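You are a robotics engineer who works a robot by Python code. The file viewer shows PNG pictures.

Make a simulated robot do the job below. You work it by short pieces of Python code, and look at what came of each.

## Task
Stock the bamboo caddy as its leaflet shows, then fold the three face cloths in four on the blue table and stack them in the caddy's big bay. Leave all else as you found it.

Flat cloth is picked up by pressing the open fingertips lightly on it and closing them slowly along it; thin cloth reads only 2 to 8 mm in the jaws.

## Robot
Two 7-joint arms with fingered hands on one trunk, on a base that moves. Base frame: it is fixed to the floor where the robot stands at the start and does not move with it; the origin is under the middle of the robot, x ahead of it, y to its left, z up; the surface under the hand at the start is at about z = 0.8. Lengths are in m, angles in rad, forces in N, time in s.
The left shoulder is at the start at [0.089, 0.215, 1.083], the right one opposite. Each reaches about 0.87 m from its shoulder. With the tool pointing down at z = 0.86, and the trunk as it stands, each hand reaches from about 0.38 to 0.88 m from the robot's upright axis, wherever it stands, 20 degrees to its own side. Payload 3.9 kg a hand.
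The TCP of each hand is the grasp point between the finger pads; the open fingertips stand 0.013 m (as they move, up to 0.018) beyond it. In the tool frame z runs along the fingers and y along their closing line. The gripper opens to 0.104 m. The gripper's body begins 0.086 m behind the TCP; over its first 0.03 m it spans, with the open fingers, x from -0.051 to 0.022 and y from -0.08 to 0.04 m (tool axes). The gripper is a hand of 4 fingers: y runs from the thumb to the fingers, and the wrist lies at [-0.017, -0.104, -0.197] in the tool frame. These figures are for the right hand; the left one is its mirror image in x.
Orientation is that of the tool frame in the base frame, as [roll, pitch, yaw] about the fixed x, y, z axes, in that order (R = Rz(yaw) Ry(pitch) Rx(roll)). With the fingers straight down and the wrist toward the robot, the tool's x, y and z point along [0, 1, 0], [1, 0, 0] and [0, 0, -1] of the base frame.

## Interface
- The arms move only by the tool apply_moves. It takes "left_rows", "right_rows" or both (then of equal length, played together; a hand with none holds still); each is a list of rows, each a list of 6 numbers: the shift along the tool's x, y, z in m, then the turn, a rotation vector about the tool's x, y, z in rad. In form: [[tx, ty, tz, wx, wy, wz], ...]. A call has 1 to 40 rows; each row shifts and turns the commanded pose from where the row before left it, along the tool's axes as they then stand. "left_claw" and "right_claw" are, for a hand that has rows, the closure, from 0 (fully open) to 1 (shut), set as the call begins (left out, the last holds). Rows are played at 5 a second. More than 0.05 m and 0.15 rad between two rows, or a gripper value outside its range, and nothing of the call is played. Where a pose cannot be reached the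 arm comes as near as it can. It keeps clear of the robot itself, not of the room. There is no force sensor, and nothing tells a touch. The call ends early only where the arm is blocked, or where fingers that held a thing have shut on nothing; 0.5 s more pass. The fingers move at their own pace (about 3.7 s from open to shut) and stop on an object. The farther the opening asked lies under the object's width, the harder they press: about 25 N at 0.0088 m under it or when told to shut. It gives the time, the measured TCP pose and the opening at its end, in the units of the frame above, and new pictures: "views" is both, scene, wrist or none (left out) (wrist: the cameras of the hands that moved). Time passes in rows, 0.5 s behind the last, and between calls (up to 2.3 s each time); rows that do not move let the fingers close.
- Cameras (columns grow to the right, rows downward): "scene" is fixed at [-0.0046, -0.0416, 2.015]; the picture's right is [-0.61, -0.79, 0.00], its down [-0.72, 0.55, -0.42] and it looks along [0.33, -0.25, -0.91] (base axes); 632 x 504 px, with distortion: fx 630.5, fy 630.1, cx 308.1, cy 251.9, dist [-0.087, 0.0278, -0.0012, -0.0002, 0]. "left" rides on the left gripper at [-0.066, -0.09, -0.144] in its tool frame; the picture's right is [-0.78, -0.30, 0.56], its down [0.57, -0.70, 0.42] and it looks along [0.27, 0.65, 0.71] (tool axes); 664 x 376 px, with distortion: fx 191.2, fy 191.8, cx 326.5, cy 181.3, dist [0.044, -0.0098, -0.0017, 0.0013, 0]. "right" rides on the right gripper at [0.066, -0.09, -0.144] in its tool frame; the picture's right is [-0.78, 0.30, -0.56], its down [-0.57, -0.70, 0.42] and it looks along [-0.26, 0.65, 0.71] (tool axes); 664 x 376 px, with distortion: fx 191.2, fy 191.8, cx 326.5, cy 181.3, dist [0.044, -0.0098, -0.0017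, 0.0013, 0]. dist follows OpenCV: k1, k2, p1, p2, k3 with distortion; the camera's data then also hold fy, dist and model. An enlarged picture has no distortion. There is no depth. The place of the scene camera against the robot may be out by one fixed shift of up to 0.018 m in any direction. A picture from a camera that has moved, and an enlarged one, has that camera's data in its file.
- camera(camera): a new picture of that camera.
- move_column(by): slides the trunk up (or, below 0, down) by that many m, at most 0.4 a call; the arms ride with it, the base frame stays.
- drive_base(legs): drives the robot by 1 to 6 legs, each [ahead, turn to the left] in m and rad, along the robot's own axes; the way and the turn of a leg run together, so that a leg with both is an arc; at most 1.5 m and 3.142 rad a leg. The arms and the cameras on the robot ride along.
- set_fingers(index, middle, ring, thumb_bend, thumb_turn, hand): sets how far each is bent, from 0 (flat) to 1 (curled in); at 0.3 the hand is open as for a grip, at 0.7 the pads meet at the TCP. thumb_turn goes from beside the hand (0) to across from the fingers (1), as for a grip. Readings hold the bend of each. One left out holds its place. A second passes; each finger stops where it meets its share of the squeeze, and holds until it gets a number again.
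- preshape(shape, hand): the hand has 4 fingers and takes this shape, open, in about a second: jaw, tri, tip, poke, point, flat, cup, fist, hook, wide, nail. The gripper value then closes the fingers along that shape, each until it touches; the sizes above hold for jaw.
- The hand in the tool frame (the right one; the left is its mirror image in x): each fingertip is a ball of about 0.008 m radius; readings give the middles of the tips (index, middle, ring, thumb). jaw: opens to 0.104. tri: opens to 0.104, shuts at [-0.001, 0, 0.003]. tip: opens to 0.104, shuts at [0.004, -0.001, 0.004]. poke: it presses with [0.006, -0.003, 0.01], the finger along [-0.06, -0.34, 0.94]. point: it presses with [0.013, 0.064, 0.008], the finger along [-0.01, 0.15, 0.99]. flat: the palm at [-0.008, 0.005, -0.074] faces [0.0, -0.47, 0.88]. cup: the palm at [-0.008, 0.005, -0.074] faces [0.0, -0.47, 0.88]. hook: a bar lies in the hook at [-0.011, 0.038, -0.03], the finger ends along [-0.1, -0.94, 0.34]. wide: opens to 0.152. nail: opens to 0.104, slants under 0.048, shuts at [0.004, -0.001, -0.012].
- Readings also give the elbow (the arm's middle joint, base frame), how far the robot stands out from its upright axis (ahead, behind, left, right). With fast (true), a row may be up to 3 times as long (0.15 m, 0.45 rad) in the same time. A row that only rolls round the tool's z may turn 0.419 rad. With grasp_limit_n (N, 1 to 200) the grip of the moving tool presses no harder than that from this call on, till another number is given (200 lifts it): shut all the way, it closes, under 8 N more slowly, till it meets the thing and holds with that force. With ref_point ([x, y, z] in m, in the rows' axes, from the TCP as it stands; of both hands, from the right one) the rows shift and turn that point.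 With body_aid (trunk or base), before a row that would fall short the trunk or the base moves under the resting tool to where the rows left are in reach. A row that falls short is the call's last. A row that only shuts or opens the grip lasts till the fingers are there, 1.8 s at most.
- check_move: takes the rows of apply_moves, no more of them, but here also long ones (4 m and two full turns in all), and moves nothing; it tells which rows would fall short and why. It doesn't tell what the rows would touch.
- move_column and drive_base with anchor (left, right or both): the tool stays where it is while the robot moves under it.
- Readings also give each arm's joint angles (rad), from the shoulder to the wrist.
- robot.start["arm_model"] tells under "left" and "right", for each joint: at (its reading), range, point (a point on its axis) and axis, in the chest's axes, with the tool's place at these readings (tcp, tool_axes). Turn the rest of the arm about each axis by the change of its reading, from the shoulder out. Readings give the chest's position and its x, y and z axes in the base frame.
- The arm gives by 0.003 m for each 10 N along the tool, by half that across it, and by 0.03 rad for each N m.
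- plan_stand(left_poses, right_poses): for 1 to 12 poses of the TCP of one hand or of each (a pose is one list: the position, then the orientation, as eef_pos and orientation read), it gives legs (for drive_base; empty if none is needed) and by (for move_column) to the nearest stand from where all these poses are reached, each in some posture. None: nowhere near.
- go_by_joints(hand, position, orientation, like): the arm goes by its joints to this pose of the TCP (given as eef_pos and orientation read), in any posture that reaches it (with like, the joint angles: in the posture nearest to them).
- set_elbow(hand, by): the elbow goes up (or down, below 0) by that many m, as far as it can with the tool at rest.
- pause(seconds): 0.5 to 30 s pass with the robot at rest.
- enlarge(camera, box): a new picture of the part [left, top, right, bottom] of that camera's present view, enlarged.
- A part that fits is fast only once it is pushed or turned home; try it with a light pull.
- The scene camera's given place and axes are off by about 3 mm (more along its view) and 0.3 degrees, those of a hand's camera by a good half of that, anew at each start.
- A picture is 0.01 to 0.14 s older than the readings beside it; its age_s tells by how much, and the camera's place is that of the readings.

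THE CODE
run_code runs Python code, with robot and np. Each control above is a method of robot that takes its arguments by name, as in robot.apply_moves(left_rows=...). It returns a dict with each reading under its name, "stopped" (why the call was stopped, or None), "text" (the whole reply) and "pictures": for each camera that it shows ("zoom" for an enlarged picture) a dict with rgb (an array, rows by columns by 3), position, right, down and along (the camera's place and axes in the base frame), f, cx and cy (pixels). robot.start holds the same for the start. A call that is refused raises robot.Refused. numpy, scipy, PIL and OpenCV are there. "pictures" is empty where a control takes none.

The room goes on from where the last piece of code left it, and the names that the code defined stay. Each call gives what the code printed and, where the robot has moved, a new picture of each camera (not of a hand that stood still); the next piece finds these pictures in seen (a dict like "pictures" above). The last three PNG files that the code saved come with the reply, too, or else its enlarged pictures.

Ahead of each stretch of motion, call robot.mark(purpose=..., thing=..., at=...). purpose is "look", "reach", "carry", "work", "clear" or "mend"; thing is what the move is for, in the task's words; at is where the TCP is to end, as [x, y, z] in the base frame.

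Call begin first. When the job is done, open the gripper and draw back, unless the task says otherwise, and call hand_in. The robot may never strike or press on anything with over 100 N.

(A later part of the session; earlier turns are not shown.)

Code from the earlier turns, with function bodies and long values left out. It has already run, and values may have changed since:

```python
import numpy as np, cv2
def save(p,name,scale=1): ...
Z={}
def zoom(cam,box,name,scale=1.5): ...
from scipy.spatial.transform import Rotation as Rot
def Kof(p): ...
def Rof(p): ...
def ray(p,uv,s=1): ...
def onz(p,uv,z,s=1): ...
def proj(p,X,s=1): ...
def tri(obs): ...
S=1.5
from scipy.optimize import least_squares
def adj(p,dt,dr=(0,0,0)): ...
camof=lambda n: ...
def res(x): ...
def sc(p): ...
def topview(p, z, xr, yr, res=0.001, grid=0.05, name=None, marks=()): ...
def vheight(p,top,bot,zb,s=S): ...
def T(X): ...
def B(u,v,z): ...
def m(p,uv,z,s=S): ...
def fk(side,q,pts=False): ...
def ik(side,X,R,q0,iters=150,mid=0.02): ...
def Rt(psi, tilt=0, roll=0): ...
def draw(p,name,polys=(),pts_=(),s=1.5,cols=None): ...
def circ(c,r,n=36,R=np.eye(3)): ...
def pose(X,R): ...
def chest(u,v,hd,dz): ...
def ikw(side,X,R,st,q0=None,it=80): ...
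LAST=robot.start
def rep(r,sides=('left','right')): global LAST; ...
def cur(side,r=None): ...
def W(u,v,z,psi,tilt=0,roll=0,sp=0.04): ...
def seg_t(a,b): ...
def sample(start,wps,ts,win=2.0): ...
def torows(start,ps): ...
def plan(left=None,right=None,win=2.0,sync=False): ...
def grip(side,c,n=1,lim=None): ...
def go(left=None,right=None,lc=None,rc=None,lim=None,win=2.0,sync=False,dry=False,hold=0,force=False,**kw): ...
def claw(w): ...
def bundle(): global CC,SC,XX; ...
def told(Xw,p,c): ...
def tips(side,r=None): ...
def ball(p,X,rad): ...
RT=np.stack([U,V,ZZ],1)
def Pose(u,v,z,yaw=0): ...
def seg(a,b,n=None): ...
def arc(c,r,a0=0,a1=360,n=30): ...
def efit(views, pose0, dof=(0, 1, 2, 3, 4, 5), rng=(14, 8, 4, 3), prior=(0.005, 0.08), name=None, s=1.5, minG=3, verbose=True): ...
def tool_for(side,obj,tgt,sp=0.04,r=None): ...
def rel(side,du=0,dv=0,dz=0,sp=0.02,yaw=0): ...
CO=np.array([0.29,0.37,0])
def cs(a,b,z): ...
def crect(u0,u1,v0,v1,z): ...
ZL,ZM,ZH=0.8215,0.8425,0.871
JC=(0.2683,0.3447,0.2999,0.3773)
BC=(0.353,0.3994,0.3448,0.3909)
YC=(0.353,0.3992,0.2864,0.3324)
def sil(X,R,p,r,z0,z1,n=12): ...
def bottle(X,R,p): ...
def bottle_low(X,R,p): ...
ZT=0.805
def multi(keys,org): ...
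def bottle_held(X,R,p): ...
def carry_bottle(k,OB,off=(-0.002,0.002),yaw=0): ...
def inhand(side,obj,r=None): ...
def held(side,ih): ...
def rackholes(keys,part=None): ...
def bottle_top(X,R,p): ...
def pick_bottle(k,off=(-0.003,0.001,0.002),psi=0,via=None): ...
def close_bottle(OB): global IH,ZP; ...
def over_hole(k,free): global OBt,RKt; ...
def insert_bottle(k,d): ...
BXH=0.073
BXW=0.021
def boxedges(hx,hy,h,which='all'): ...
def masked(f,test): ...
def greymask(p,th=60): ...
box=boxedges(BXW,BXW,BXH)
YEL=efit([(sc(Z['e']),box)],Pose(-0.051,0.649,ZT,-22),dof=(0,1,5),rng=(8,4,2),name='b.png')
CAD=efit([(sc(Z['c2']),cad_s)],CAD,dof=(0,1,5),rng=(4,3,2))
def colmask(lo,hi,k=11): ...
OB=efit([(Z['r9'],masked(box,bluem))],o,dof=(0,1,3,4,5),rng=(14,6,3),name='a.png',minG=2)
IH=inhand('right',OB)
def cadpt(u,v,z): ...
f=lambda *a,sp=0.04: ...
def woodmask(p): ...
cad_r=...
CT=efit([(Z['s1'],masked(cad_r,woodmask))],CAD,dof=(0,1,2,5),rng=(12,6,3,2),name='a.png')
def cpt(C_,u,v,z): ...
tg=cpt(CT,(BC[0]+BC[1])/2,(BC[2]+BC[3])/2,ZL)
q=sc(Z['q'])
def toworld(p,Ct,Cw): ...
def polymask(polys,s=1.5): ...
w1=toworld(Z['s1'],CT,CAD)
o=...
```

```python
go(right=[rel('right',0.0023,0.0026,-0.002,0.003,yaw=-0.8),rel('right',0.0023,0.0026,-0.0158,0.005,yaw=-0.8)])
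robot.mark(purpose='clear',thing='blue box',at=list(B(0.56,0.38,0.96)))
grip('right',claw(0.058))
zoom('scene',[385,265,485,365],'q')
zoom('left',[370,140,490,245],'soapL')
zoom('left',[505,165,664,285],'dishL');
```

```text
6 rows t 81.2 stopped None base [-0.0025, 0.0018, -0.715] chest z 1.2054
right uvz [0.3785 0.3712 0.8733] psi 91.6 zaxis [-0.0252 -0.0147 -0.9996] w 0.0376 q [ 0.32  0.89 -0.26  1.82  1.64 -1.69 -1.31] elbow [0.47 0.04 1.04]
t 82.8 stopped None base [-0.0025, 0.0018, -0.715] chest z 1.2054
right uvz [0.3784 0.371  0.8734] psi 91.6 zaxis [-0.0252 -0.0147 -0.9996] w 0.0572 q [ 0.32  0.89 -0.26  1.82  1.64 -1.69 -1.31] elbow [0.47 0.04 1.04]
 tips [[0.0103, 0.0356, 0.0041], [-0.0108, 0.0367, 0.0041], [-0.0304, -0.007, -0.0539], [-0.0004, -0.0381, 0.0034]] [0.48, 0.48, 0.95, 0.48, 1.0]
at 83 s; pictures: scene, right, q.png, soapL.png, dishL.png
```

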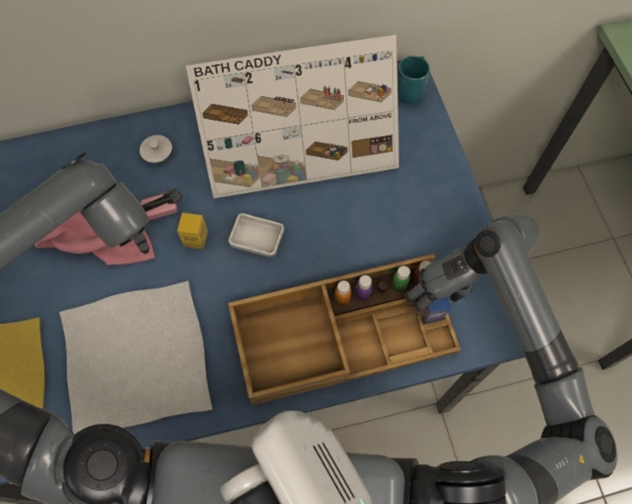

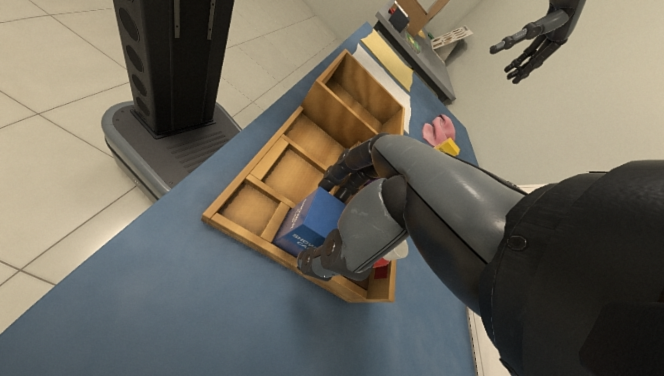

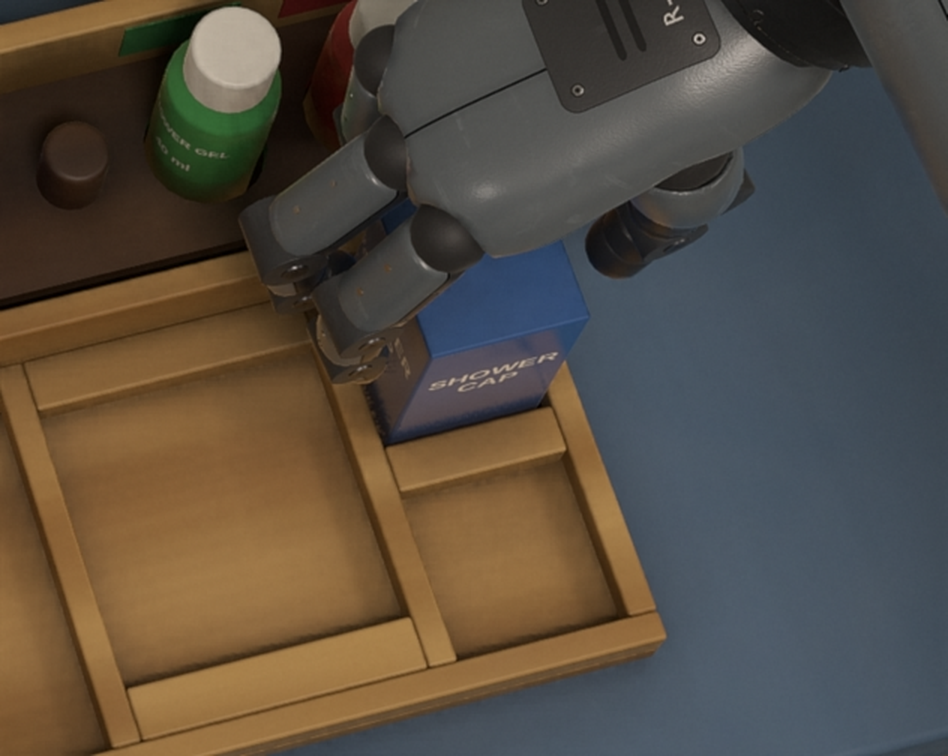

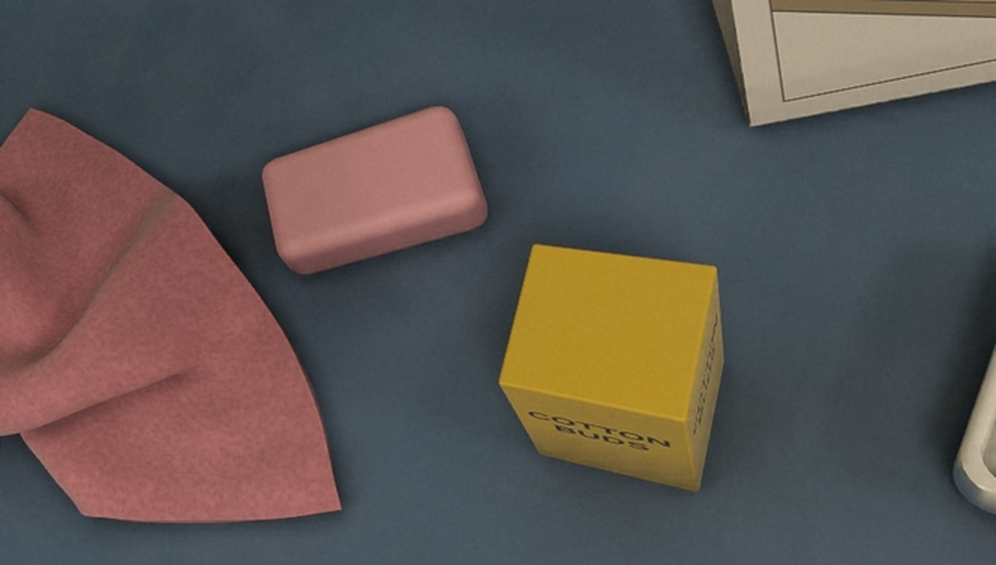

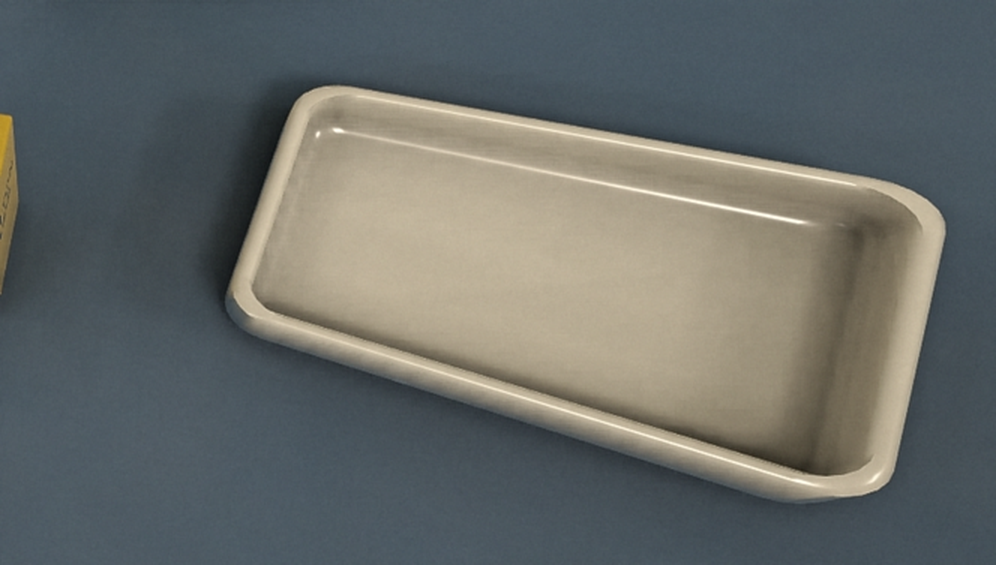

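```python
YT=efit([(Z['soapL'],box)],YEL,dof=(0,1,2,5),rng=(20,10,4,2))
sl=toworld(Z['soapL'],YT,YEL); dl=toworld(Z['dishL'],YT,YEL); e_=sc(Z['e'])
for z in (0.823,0.826,0.829):
    print(z,'dish rim sc',[m(e_,uv,z)[:2] for uv in [(720,463),(800,568),(670,606),(590,515)]])
    print('   left',[m(dl,uv,z)[:2] for uv in [(600,128),(925,340),(540,398),(262,200)]])
print('soap',[m(sl,uv,0.825)[:2] for uv in [(262,163),(450,101),(478,190),(282,245)]],[m(sl,uv,0.807)[:2] for uv in [(297,278),(490,222)]])
print(tri([(sl,(450,103),S),(sc(Z['e']),(310,338),S)]))
bp=Z['base']; ch=np.array(LAST['chest axes'])
for z in (0.15,0.2,0.25):
    print(z,[np.round(ch@onz(bp,uv,z,S),3)[:2] for uv in [(333,330),(400,415),(490,505),(400,268),(620,270),(680,340),(465,350),(607,315),(412,290)]])
print('floor',[np.round(ch@onz(bp,uv,0.0,S),3)[:2] for uv in [(365,430),(450,530)]])
```

```text
fit [-0.0496  0.6453  0.8079] rot(u,v,z) deg [  0.     0.   -22.25] n 232 inl 0.98 med 0.18
0.823 dish rim sc [array([0.0937, 0.6566]), array([0.1176, 0.5966]), array([0.0577, 0.592 ]), array([0.0317, 0.6446])]
   left [array([0.0967, 0.6541]), array([0.1205, 0.5989]), array([0.0621, 0.5898]), array([0.03  , 0.6458])]
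0.826 dish rim sc [array([0.0936, 0.655 ]), array([0.1174, 0.5951]), array([0.0577, 0.5905]), array([0.0317, 0.6431])]
   left [array([0.0954, 0.6531]), array([0.1191, 0.5983]), array([0.0612, 0.5893]), array([0.0294, 0.6449])]
0.829 dish rim sc [array([0.0935, 0.6534]), array([0.1172, 0.5937]), array([0.0577, 0.5891]), array([0.0318, 0.6415])]
   left [array([0.0942, 0.6521]), array([0.1177, 0.5978]), array([0.0603, 0.5889]), array([0.0287, 0.644 ])]
soap [array([-0.1515,  0.7591]), array([-0.081 ,  0.7646]), array([-0.0782,  0.7261]), array([-0.1473,  0.7213])] [array([-0.1479,  0.7152]), array([-0.0782,  0.722 ])]
(array([ 0.8291, -0.2636,  0.6653]), [0.0013, 0.0013])
0.15 [array([-0.229, -0.178]), array([-0.071, -0.184]), array([ 0.108, -0.173]), array([-0.314, -0.053]), array([-0.228,  0.274]), array([-0.038,  0.275]), array([-0.144, -0.059]), array([-0.137,  0.182]), array([-0.27 , -0.061])]
0.2 [array([-0.191, -0.188]), array([-0.042, -0.194]), array([ 0.126, -0.184]), array([-0.272, -0.07 ]), array([-0.191,  0.238]), array([-0.011,  0.239]), array([-0.111, -0.076]), array([-0.105,  0.151]), array([-0.23 , -0.078])]
0.25 [array([-0.153, -0.199]), array([-0.014, -0.204]), array([ 0.145, -0.194]), array([-0.229, -0.087]), array([-0.153,  0.202]), array([0.016, 0.203]), array([-0.078, -0.093]), array([-0.072,  0.12 ]), array([-0.19 , -0.095])]
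floor [array([-0.151, -0.204]), array([ 0.061, -0.206])]
at 83 s; pictures: none, as the robot has not moved
```

```python
def chk(side,wps):
    rows=torows(cur(side),[(w[0],w[1]) for w in wps]); t=robot.check_move(**{side+'_rows':rows})['text']; print(t); return t
seq=[W(-0.05,0.647,0.93,-22,2),W(-0.05,0.647,0.865,-22,2),W(-0.05,0.63,0.96,-25,2),W(0.2,0.35,0.96,-70,2),W(0.377,0.315,0.92,-89,2),W(0.377,0.315,0.873,-89,2),W(0.377,0.315,0.94,-89,2),W(0.09,0.655,0.9,-29),W(0.09,0.655,0.825,-29),W(0.09,0.655,0.94,-29),W(0.256,0.342,0.94,-89),W(0.256,0.342,0.835,-89),W(0.256,0.342,0.94,-89)]
chk('left',seq)
chk('left',[W(-0.114,0.7425,0.9,-20),W(-0.114,0.7425,0.9,-85),W(-0.114,0.7425,0.823,-85)])
chk('left',[W(-0.114,0.7,0.9,50),W(-0.114,0.7425,0.823,94.5,0,-12)])
chk('left',[W(-0.114,0.7,0.9,50),W(-0.114,0.7425,0.823,94.5,0,12)])
chk('left',[W(0.1,0.45,0.95,0),W(0.2215,0.34,0.9,0),W(0.2215,0.34,0.84,0)])
c2=sc(Z['c2']); print('leg',m(c2,(838,713),0),m(c2,(820,672),0))
```

```text
every row is in reach
left fingertips at the last pose, as now bent (base frame): [[0.175, -0.422, 0.937], [0.196, -0.432, 0.936], [0.218, -0.442, 0.94], [0.232, -0.317, 0.939]]
left hand would fall short: row 2, 3 (row 2: joint 7 at its end (1 is at the shoulder); short by 0.0 m and 1.065 rad; another posture of the arm reaches the last pose; with body_aid the robot looks for a place from which the rows are in reach)
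left fingertips at the last pose, as now bent (base frame): [[0.695, -0.249, 0.821], [0.716, -0.257, 0.82], [0.739, -0.265, 0.824], [0.745, -0.14, 0.823]]
every row is in reach
left fingertips at the last pose, as now bent (base frame): [[0.757, -0.146, 0.823], [0.736, -0.137, 0.817], [0.713, -0.129, 0.816], [0.706, -0.254, 0.823]]
left hand would fall short: row 2 (row 2: joint 4 at its end (1 is at the shoulder); short by 0.022 m and 0.209 rad; no clear posture reaches the last pose from here; it does with the base 0.1 m ahead and 0.0 to the left; it does with the tool turned by [-0.175, -0.489, 0.0] rad about the base axes; with body_aid the robot looks for a place from which the rows are in reach)
left fingertips at the last pose, as now bent (base frame): [[0.755, -0.145, 0.818], [0.734, -0.137, 0.822], [0.713, -0.129, 0.831], [0.705, -0.254, 0.823]]
every row is in reach
left fingertips at the last pose, as now bent (base frame): [[0.27, -0.375, 0.837], [0.281, -0.355, 0.836], [0.29, -0.333, 0.84], [0.167, -0.316, 0.839]]
leg [0.5308 0.2783 0.    ] [0.527  0.3139 0.    ]
at 83 s; pictures: scene
```

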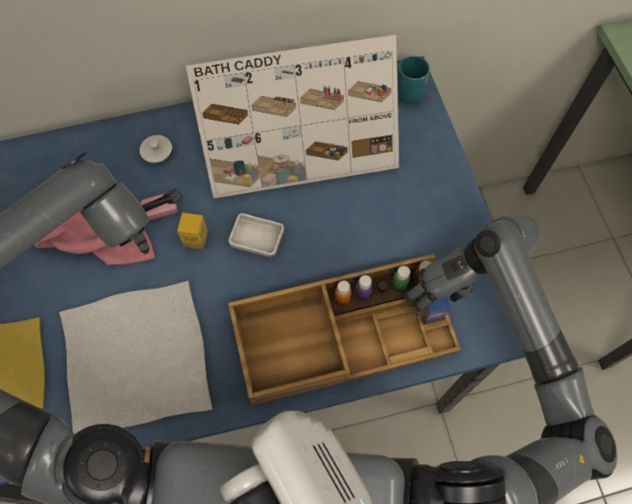

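```python
Bt=YEL[0]+B(0.001,-0.003,0.002); R=Rt(-22,2); K=Bt+[0,0,0.058]-R@np.array([0.001,0.0,0])
robot.mark(purpose='reach',thing='yellow box',at=list(K))
r=robot.preshape(shape='tri',hand='left'); LAST=r
go(left=[(K+[0,0,0.07],R,0.03),(K,R,0.016)],lc=claw(0.064),right=[rel('right',0,0,0.06,0.025),W(0.56,0.42,0.97,80)])
yelm=colmask((15,130,50),(32,255,255))
zoom('left',[270,150,430,300],'l9')
o=efit([(Z['l9'],masked(box,yelm))],(Bt,YEL[1]),dof=(0,1,2,5),rng=(14,6,3),name='a.png')
print('in tool',inhand('left',(o[0]+[0,0,0.055],RT))[0])
draw(Z['l9'],'b.png',[ball(Z['l9'],X,0.008) for X in tips('left')])
```

```text
13 rows t 86.8 stopped None base [-0.0025, 0.0018, -0.715] chest z 1.2059
left uvz [-0.0496  0.6468  0.8654] psi -22.0 zaxis [ 0.0154  0.0354 -0.9993] w 0.0628 q [ 1.23  1.3  -1.54  1.66 -2.12  0.61 -2.22] elbow [-0.36  0.38  1.23]
right uvz [0.56   0.4188 0.9696] psi 79.7 zaxis [ 0.0059  0.001  -1.    ] w 0.0572 q [ 0.73  1.04 -0.3   1.19  1.75 -1.83 -1.49] elbow [0.5  0.11 1.13]
fit [-0.0495  0.6466  0.8048] rot(u,v,z) deg [  0.    0.  -22.9] n 162 inl 0.95 med 0.26
in tool [-0.0001 -0.0003  0.0056]
at 87 s; pictures: scene, right, left, l9.png, a.png, b.png
```

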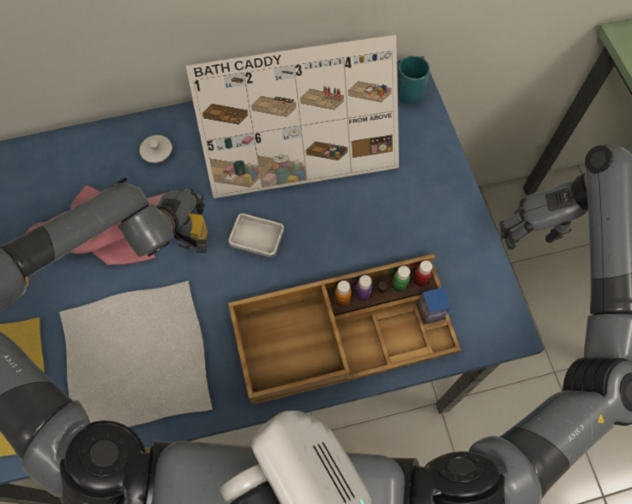

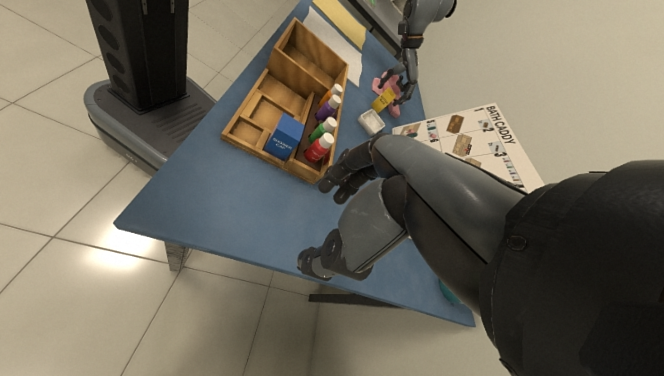

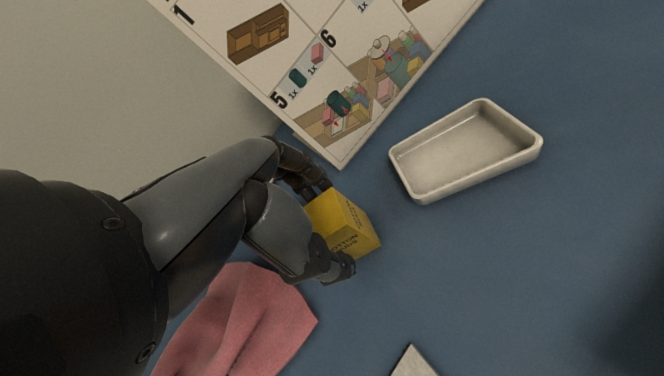

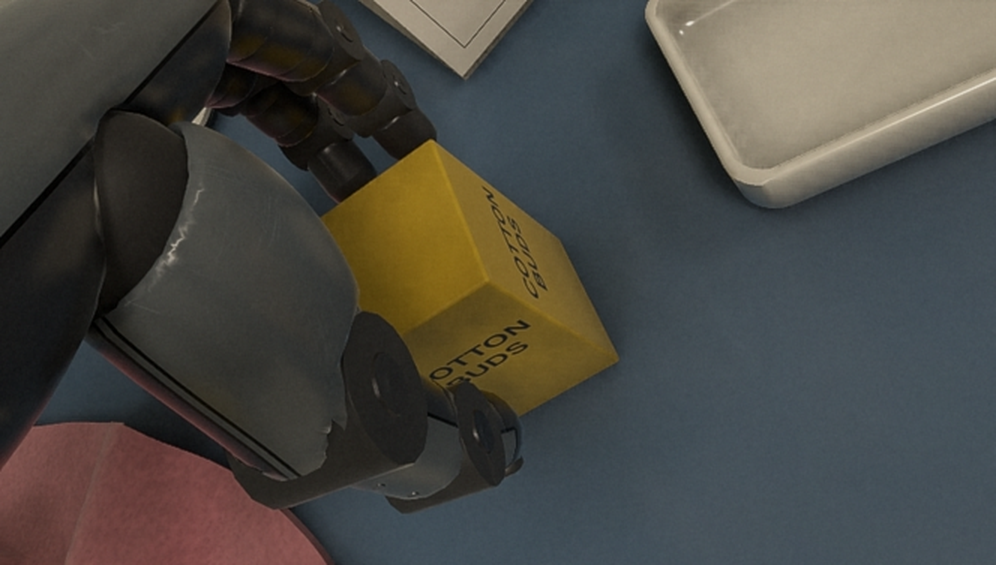

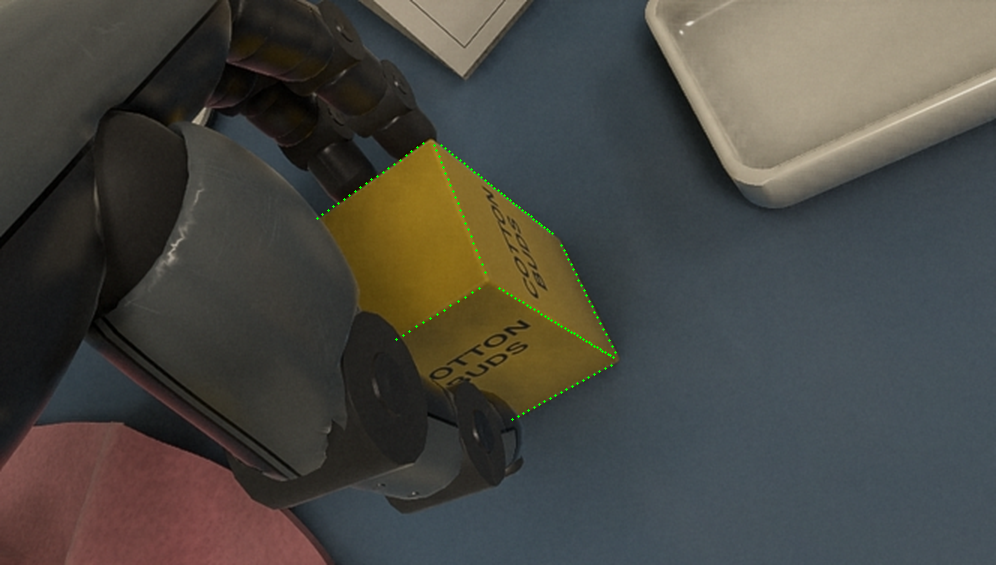

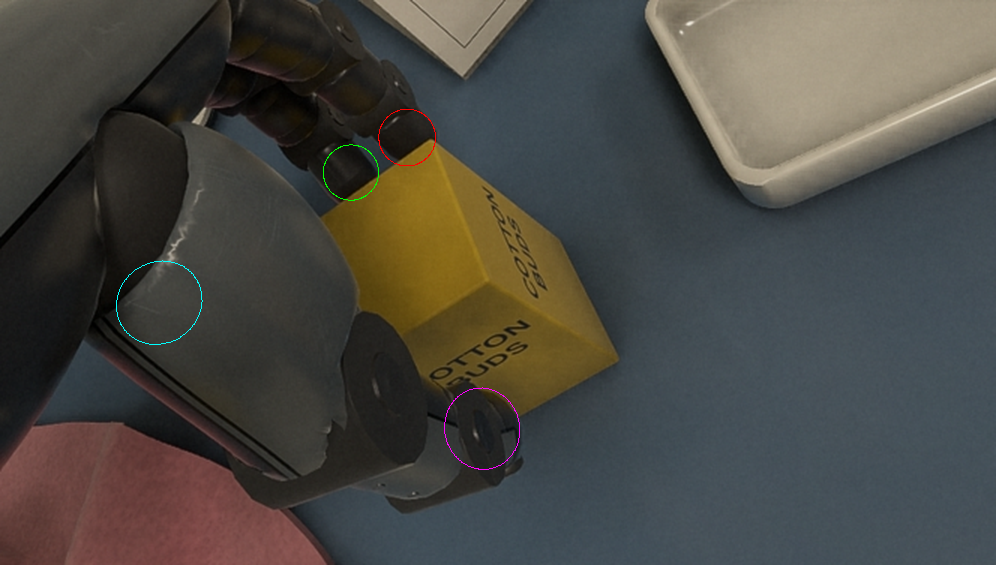

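```python
zoom('left',[370,80,560,220],'dishL2'); YT2=o
grip('left',claw(0.03),lim=15); ZP=cur('left')[0][2]
zoom('left',[270,150,430,300],'l9')
OB=efit([(Z['l9'],masked(box,yelm))],o,dof=(0,1,3,4,5),rng=(14,6,3),minG=2); IH=inhand('left',OB)
robot.mark(purpose='carry',thing='yellow box',at=list(B(0.377,0.315,0.874)))
f=lambda *a,sp=0.04: tool_for('left',OB,Pose(*a),sp)
go(left=[f(-0.045,0.63,0.875,-24,sp=0.03),f(0.0,0.53,0.905,-38),f(0.15,0.345,0.905,-65),f(0.30,0.308,0.885,-85),f(0.378,0.310,0.865,-89.3,sp=0.03),f(0.378,0.312,0.830,-89.3,sp=0.015)])
zoom('left',[260,150,470,340],'s1')
zoom('right',[210,85,330,185],'s2');
```

```text
t 88.1 stopped None base [-0.0025, 0.0018, -0.715] chest z 1.2059
left uvz [-0.0496  0.6471  0.8656] psi -22.0 zaxis [ 0.0154  0.0354 -0.9993] w 0.0378 q [ 1.23  1.3  -1.54  1.66 -2.12  0.61 -2.22] elbow [-0.36  0.38  1.23]
 tips [[-0.0088, 0.0278, 0.0037], [0.011, 0.0265, 0.0025], [0.0301, -0.0063, -0.0591], [0.0, -0.0273, 0.0029]] [0.55, 0.56, 0.99, 0.55, 1.0]
fit [-0.0501  0.645   0.8048] rot(u,v,z) deg [  0.89  -0.31 -21.17] n 173 inl 0.83 med 0.27
23 rows t 93.0 stopped None base [-0.0025, 0.0018, -0.715] chest z 1.2086
left uvz [0.3814 0.3118 0.8911] psi -90.4 zaxis [ 0.0246  0.0018 -0.9997] w 0.0378 q [ 1.46  0.19 -1.5   1.31 -1.79  0.66 -2.93] elbow [-0.05  0.41  1.18]
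at 93 s; pictures: scene, left, l9.png, s1.png, s2.png
```

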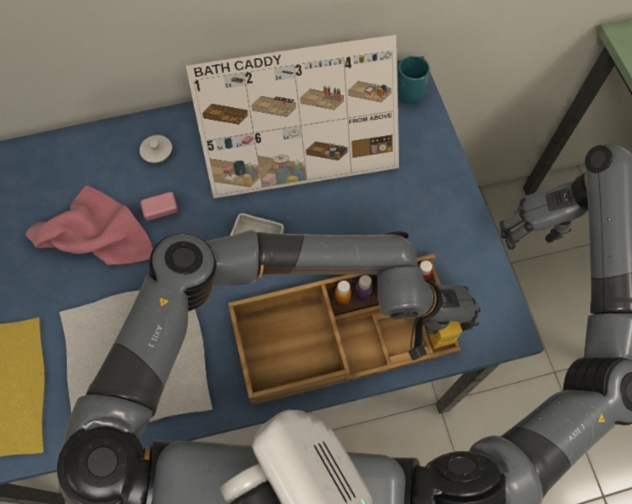

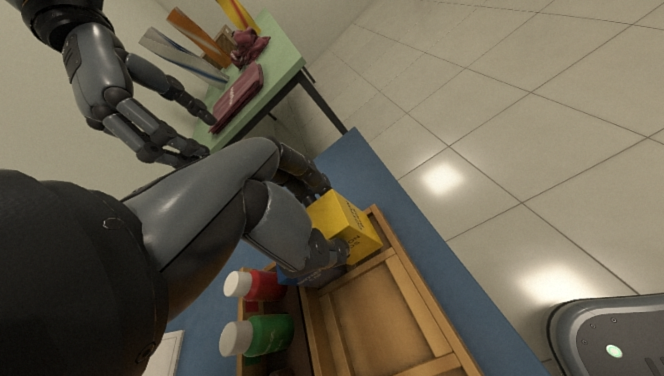

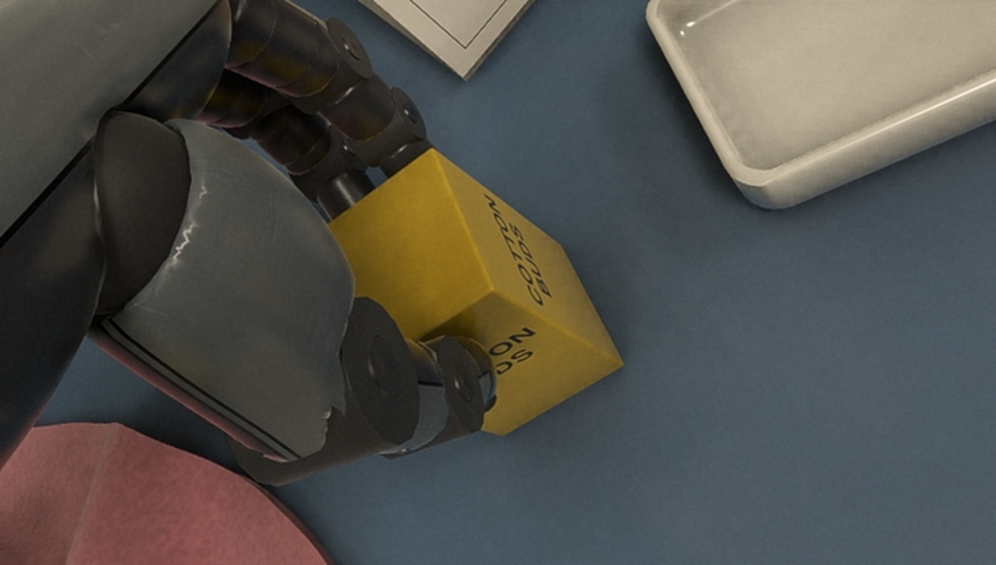

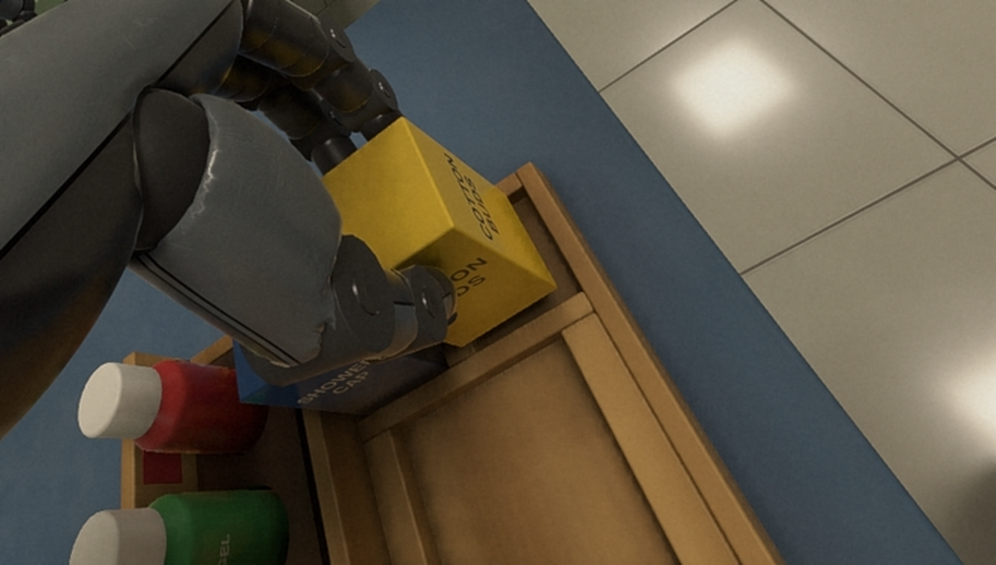

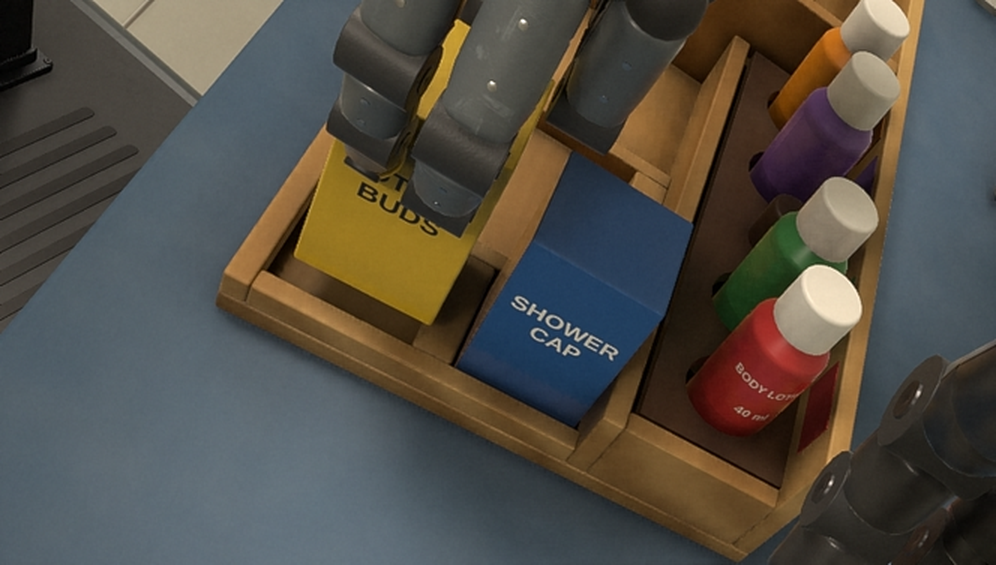

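```python
cad_l=crect(*JC,ZL)[:3]+[cs((YC[0],YC[2]),(YC[0],YC[3]),ZL),cs((YC[0],YC[2]),(YC[1],YC[2]),ZL),cs((0.27,0.279),(0.407,0.279),ZL),cs((0.3455,0.287),(0.3455,0.39),ZL)]
CTL=efit([(Z['s1'],cad_l)],Pose(0.293,0.372,0,0.7),dof=(0,1,2,5),rng=(14,6,3,2),name='a.png',minG=2)
cad_r2=[cs((YC[1],YC[2]),(YC[1],YC[3]),ZL),cs((YC[0]+0.01,YC[2]),(YC[1],YC[2]),ZL),cs((0.35,0.279),(0.407,0.279),ZL),cs((0.407,0.28),(0.407,0.39),ZL),cs((0.407,0.40),(0.407,0.457),ZM),cs((0.3,0.4655),(0.407,0.4655),ZH),cs((0.3995,0.40),(0.3995,0.457),ZM)]
CTR=efit([(Z['s2'],cad_r2)],Pose(0.2945,0.3705,0.002,0.9),dof=(0,1,2,5),rng=(14,6,3,2),minG=2)
w1=toworld(Z['s1'],CTL,CAD); w2=toworld(Z['s2'],CTR,CAD)
ym=colmask((18,150,70),(32,255,255))
o=efit([(w1,masked(box,ym)),(w2,masked(box,ym))],Pose(0.377,0.314,0.83,-89.3),rng=(14,8,4,3),name='b.png',minG=2,s=1.2)
print(T(cadpt((YC[0]+YC[1])/2,(YC[2]+YC[3])/2,ZL)-o[0]))
zoom('scene',[15,130,205,290],'pink0');
```

```text
fit [ 0.2998  0.3787 -0.0176] rot(u,v,z) deg [0.   0.   0.46] n 251 inl 0.92 med 0.46
fit [0.2976 0.3712 0.0034] rot(u,v,z) deg [0.   0.   1.11] n 231 inl 0.97 med 0.23
fit [0.3768 0.3106 0.8318] rot(u,v,z) deg [ -3.2   -1.85 -89.83] n 195 inl 0.76 med 0.38
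[ 0.0005  0.0045 -0.0103]
at 93 s; pictures: a.png, b.png, pink0.png
```

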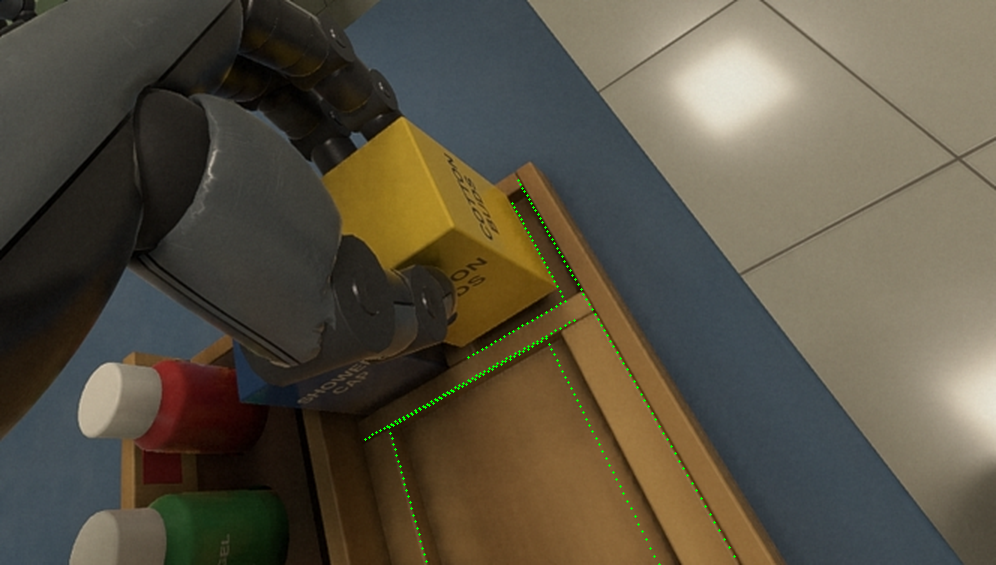

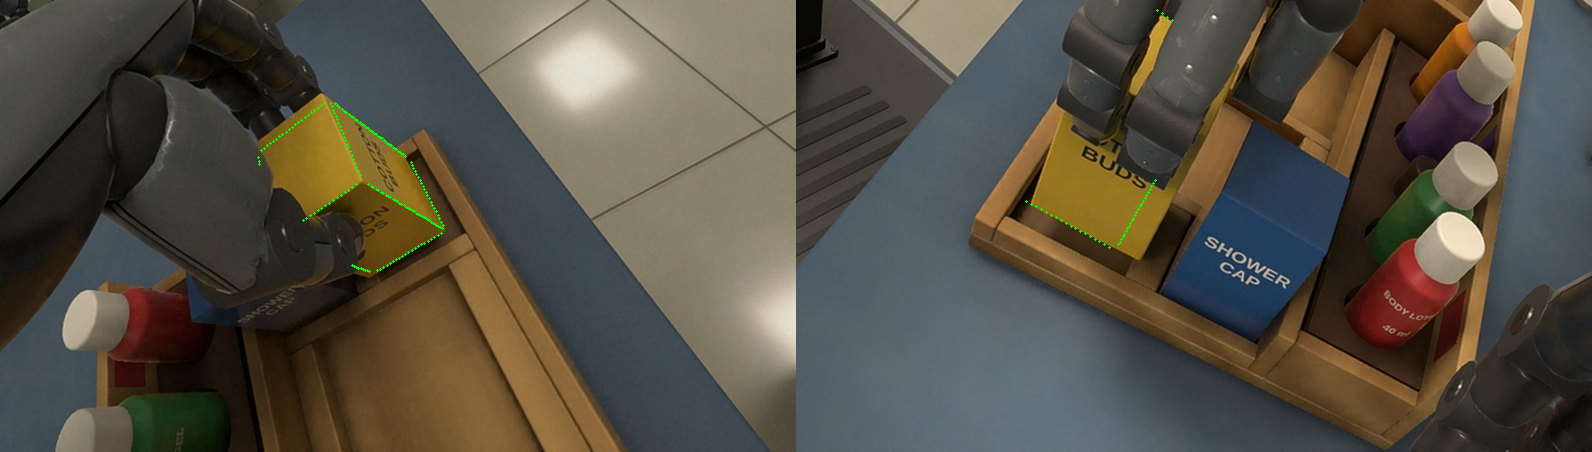

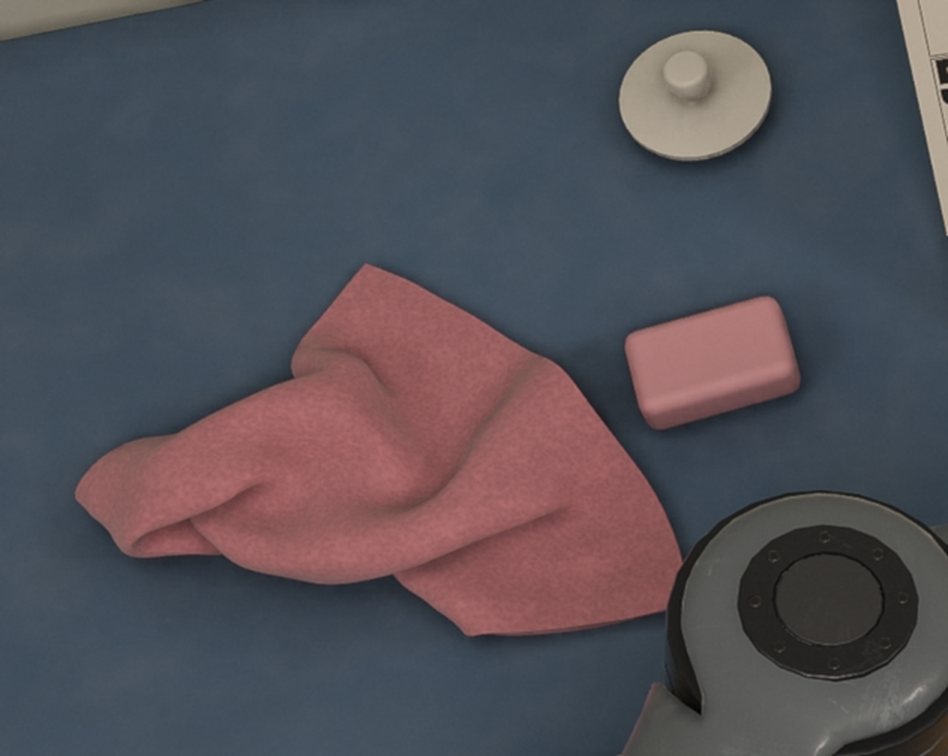

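```python
def pfit(views,pose0,dof=(0,1,2,5)):
    dof=list(dof)
    def mv(x):
        d=np.zeros(6); d[dof]=x; return pose0[0]+RT@d[:3],Rot.from_rotvec(RT@d[3:]).as_matrix()@pose0[1]
    def res(x):
        X,R=mv(x); return np.concatenate([(proj(p,X+R@np.array(M,float),S)[0]-uv) for p,L in views for uv,M in L])
    so=least_squares(res,np.zeros(len(dof)),x_scale=[0.001 if d<3 else 0.01 for d in dof]); X,R=mv(so.x)
    print('pfit',T(X),np.round(Rot.from_matrix(RT.T@R).as_euler('xyz',degrees=True),2),'res',np.round(so.fun,1)); return X,R
cm=lambda u,v,z:(u-CO[0],v-CO[1],z)
CTL=pfit([(Z['s1'],[((531,162),cm(0.407,0.279,ZL)),((517,172),cm(0.3992,0.2864,ZL)),((584,292),cm(0.353,0.2864,ZL)),((562,331),cm(0.3447,0.2999,ZL)),((389,430),cm(0.3447,0.3773,ZL))])],CAD)
w1=toworld(Z['s1'],CTL,CAD)
# box frame yaw ~0 here
o=pfit([(w1,[((557,288),(-BXW,-BXW,0)),((461,347),(-BXW,BXW,0)),((403,117),(BXW,-BXW,BXH)),((453,229),(-BXW,-BXW,BXH))]),(w2,[((295,256),(BXW,-BXW,0)),((431,324),(BXW,BXW,0))])],Pose(0.377,0.314,0.83,0),dof=range(6))
print(T(cadpt((YC[0]+YC[1])/2,(YC[2]+YC[3])/2,ZL)-o[0]))
```

```text
pfit [0.2928 0.3656 0.006 ] [0.   0.   0.61] res [-2.3 -5.   5.3 10.3 -0.3 -4.2  0.4 -1.  -2.9  0.6]
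pfit [0.376  0.3195 0.8297] [-0.03 -0.76  1.63] res [ 1.7  0.9 -1.7  3.1 -3.9 -4.2  2.3  1.9 -1.9  0.1 -0.2  2. ]
[ 0.0014 -0.0044 -0.0082]
at 93 s; pictures: none, as the robot has not moved
```

```python
CTL=pfit([(Z['s1'],[((531,162),cm(0.407,0.279,ZL)),((517,172),cm(0.407,0.2864,ZL)),((584,292),cm(0.353,0.2864,ZL)),((562,331),cm(0.3447,0.2999,ZL)),((389,430),cm(0.3447,0.3773,ZL))])],CAD)
w1=toworld(Z['s1'],CTL,CAD)
o=pfit([(w1,[((557,288),(-BXW,-BXW,0)),((461,347),(-BXW,BXW,0)),((403,117),(BXW,-BXW,BXH)),((453,229),(-BXW,-BXW,BXH))]),(w2,[((295,256),(BXW,-BXW,0)),((431,324),(BXW,BXW,0))])],Pose(0.377,0.314,0.83,0),dof=range(6))
print(T(cadpt((YC[0]+YC[1])/2,(YC[2]+YC[3])/2,ZL)-o[0]))
zoom('scene',[400,300,480,370],'q')
q=sc(Z['q']); draw(q,'a.png',[[o[0]+o[1]@np.array([a*BXW,b*BXW,0]) for a,b in((-1,1),(-1,-1),(1,-1),(1,1))],[cadpt(u,v,ZL) for u,v in((YC[0],YC[3]),(YC[0],YC[2]),(YC[1],YC[2]),(YC[1],YC[3]))]])
```

```text
pfit [0.294  0.3676 0.0011] [0.   0.   0.12] res [-0.  -0.1 -1.1 -0.2 -0.1 -0.6  0.8  1.6  0.3 -0.8]
pfit [0.3766 0.3194 0.831 ] [-0.11 -0.13  2.15] res [ 0.4  0.8 -1.1  2.  -2.4 -1.8  1.5  0.7 -2.1 -0.2  0.4  1.2]
[ 0.0007 -0.0043 -0.0095]
at 93 s; pictures: q.png, a.png
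```

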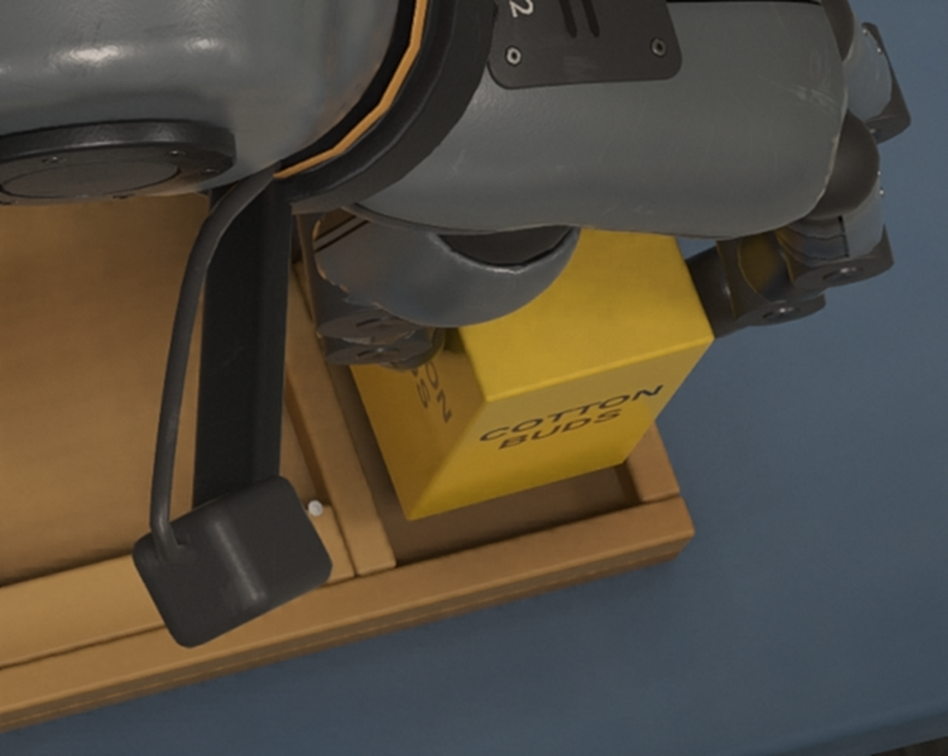

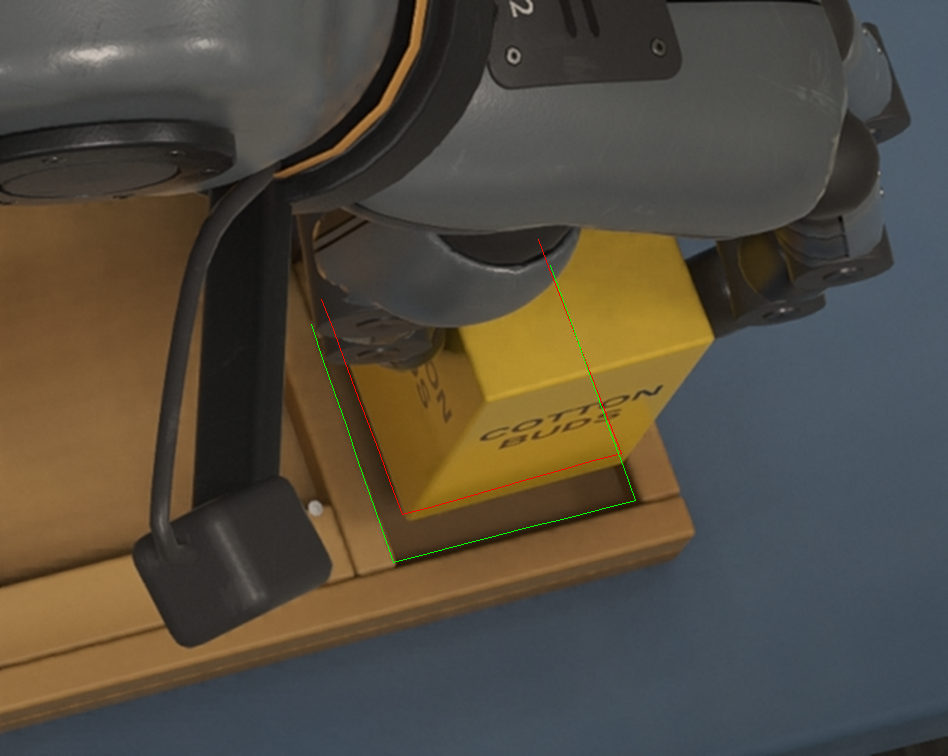

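```python
go(left=[rel('left',0.0004,-0.004,-0.002,0.003,yaw=-1.2),rel('left',0.0004,-0.004,-0.017,0.005,yaw=-1.2)])
robot.mark(purpose='clear',thing='yellow box',at=list(B(0.38,0.31,0.94)))
grip('left',claw(0.056))
zoom('right',[210,85,330,185],'s2')
DX,DY,DH,DW=0.050,0.037,0.020,0.0042
def dishmodel(X,R,p,bottom=True):
    c=R.T@(np.array(p['position'])-X); L=[]
    for s in(1,-1):
        if s*c[0]>DX:
            L.append(seg((s*(DX-DW),-DY+0.01,DH-0.0005),(s*(DX-DW),DY-0.01,DH-0.0005)))
            if bottom: L.append(seg((s*DX,-DY+0.01,0.001),(s*DX,DY-0.01,0.001)))
        else: L.append(seg((s*DX,-DY+0.01,DH-0.001),(s*DX,DY-0.01,DH-0.001)))
        if s*c[1]>DY:
            L.append(seg((-DX+0.01,s*(DY-DW),DH-0.0005),(DX-0.01,s*(DY-DW),DH-0.0005)))
            if bottom: L.append(seg((-DX+0.01,s*DY,0.001),(DX-0.01,s*DY,0.001)))
        else: L.append(seg((-DX+0.01,s*DY,DH-0.001),(DX-0.01,s*DY,DH-0.001)))
    return L
dl2=toworld(Z['dishL2'],YT2,YEL)
DISH=efit([(sc(Z['e']),dishmodel),(dl2,dishmodel)],Pose(0.075,0.622,ZT,-29),dof=(0,1,5),rng=(10,5,3),name='a.png',s=1.3)
efit([(Z['dishR'],dishmodel)],DISH,dof=(0,1,2,5),rng=(14,8,3),name='b.png');
```

```text
7 rows t 94.7 stopped None base [-0.0025, 0.0018, -0.715] chest z 1.2086
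left uvz [0.3817 0.3077 0.8741] psi -91.2 zaxis [ 0.0246 -0.0005 -0.9997] w 0.0376 q [ 1.43  0.17 -1.52  1.28 -1.8   0.64 -2.95] elbow [-0.05  0.4   1.17]
t 96.1 stopped None base [-0.0025, 0.0018, -0.715] chest z 1.2086
left uvz [0.3814 0.3079 0.8745] psi -91.2 zaxis [ 0.0246 -0.0005 -0.9997] w 0.0554 q [ 1.43  0.17 -1.52  1.28 -1.8   0.64 -2.95] elbow [-0.05  0.4   1.17]
 tips [[-0.0099, 0.0357, 0.0038], [0.0107, 0.0364, 0.0042], [0.0303, -0.0073, -0.0555], [0.0009, -0.0357, 0.0029]] [0.48, 0.49, 0.96, 0.49, 1.0]
fit [0.0752 0.6228 0.805 ] rot(u,v,z) deg [  0.     0.   -29.76] n 319 inl 0.58 med 0.71
fit [0.071  0.6242 0.801 ] rot(u,v,z) deg [  0.     0.   -30.12] n 158 inl 0.67 med 0.20
at 96 s; pictures: scene, left, s2.png, a.png, b.png
```

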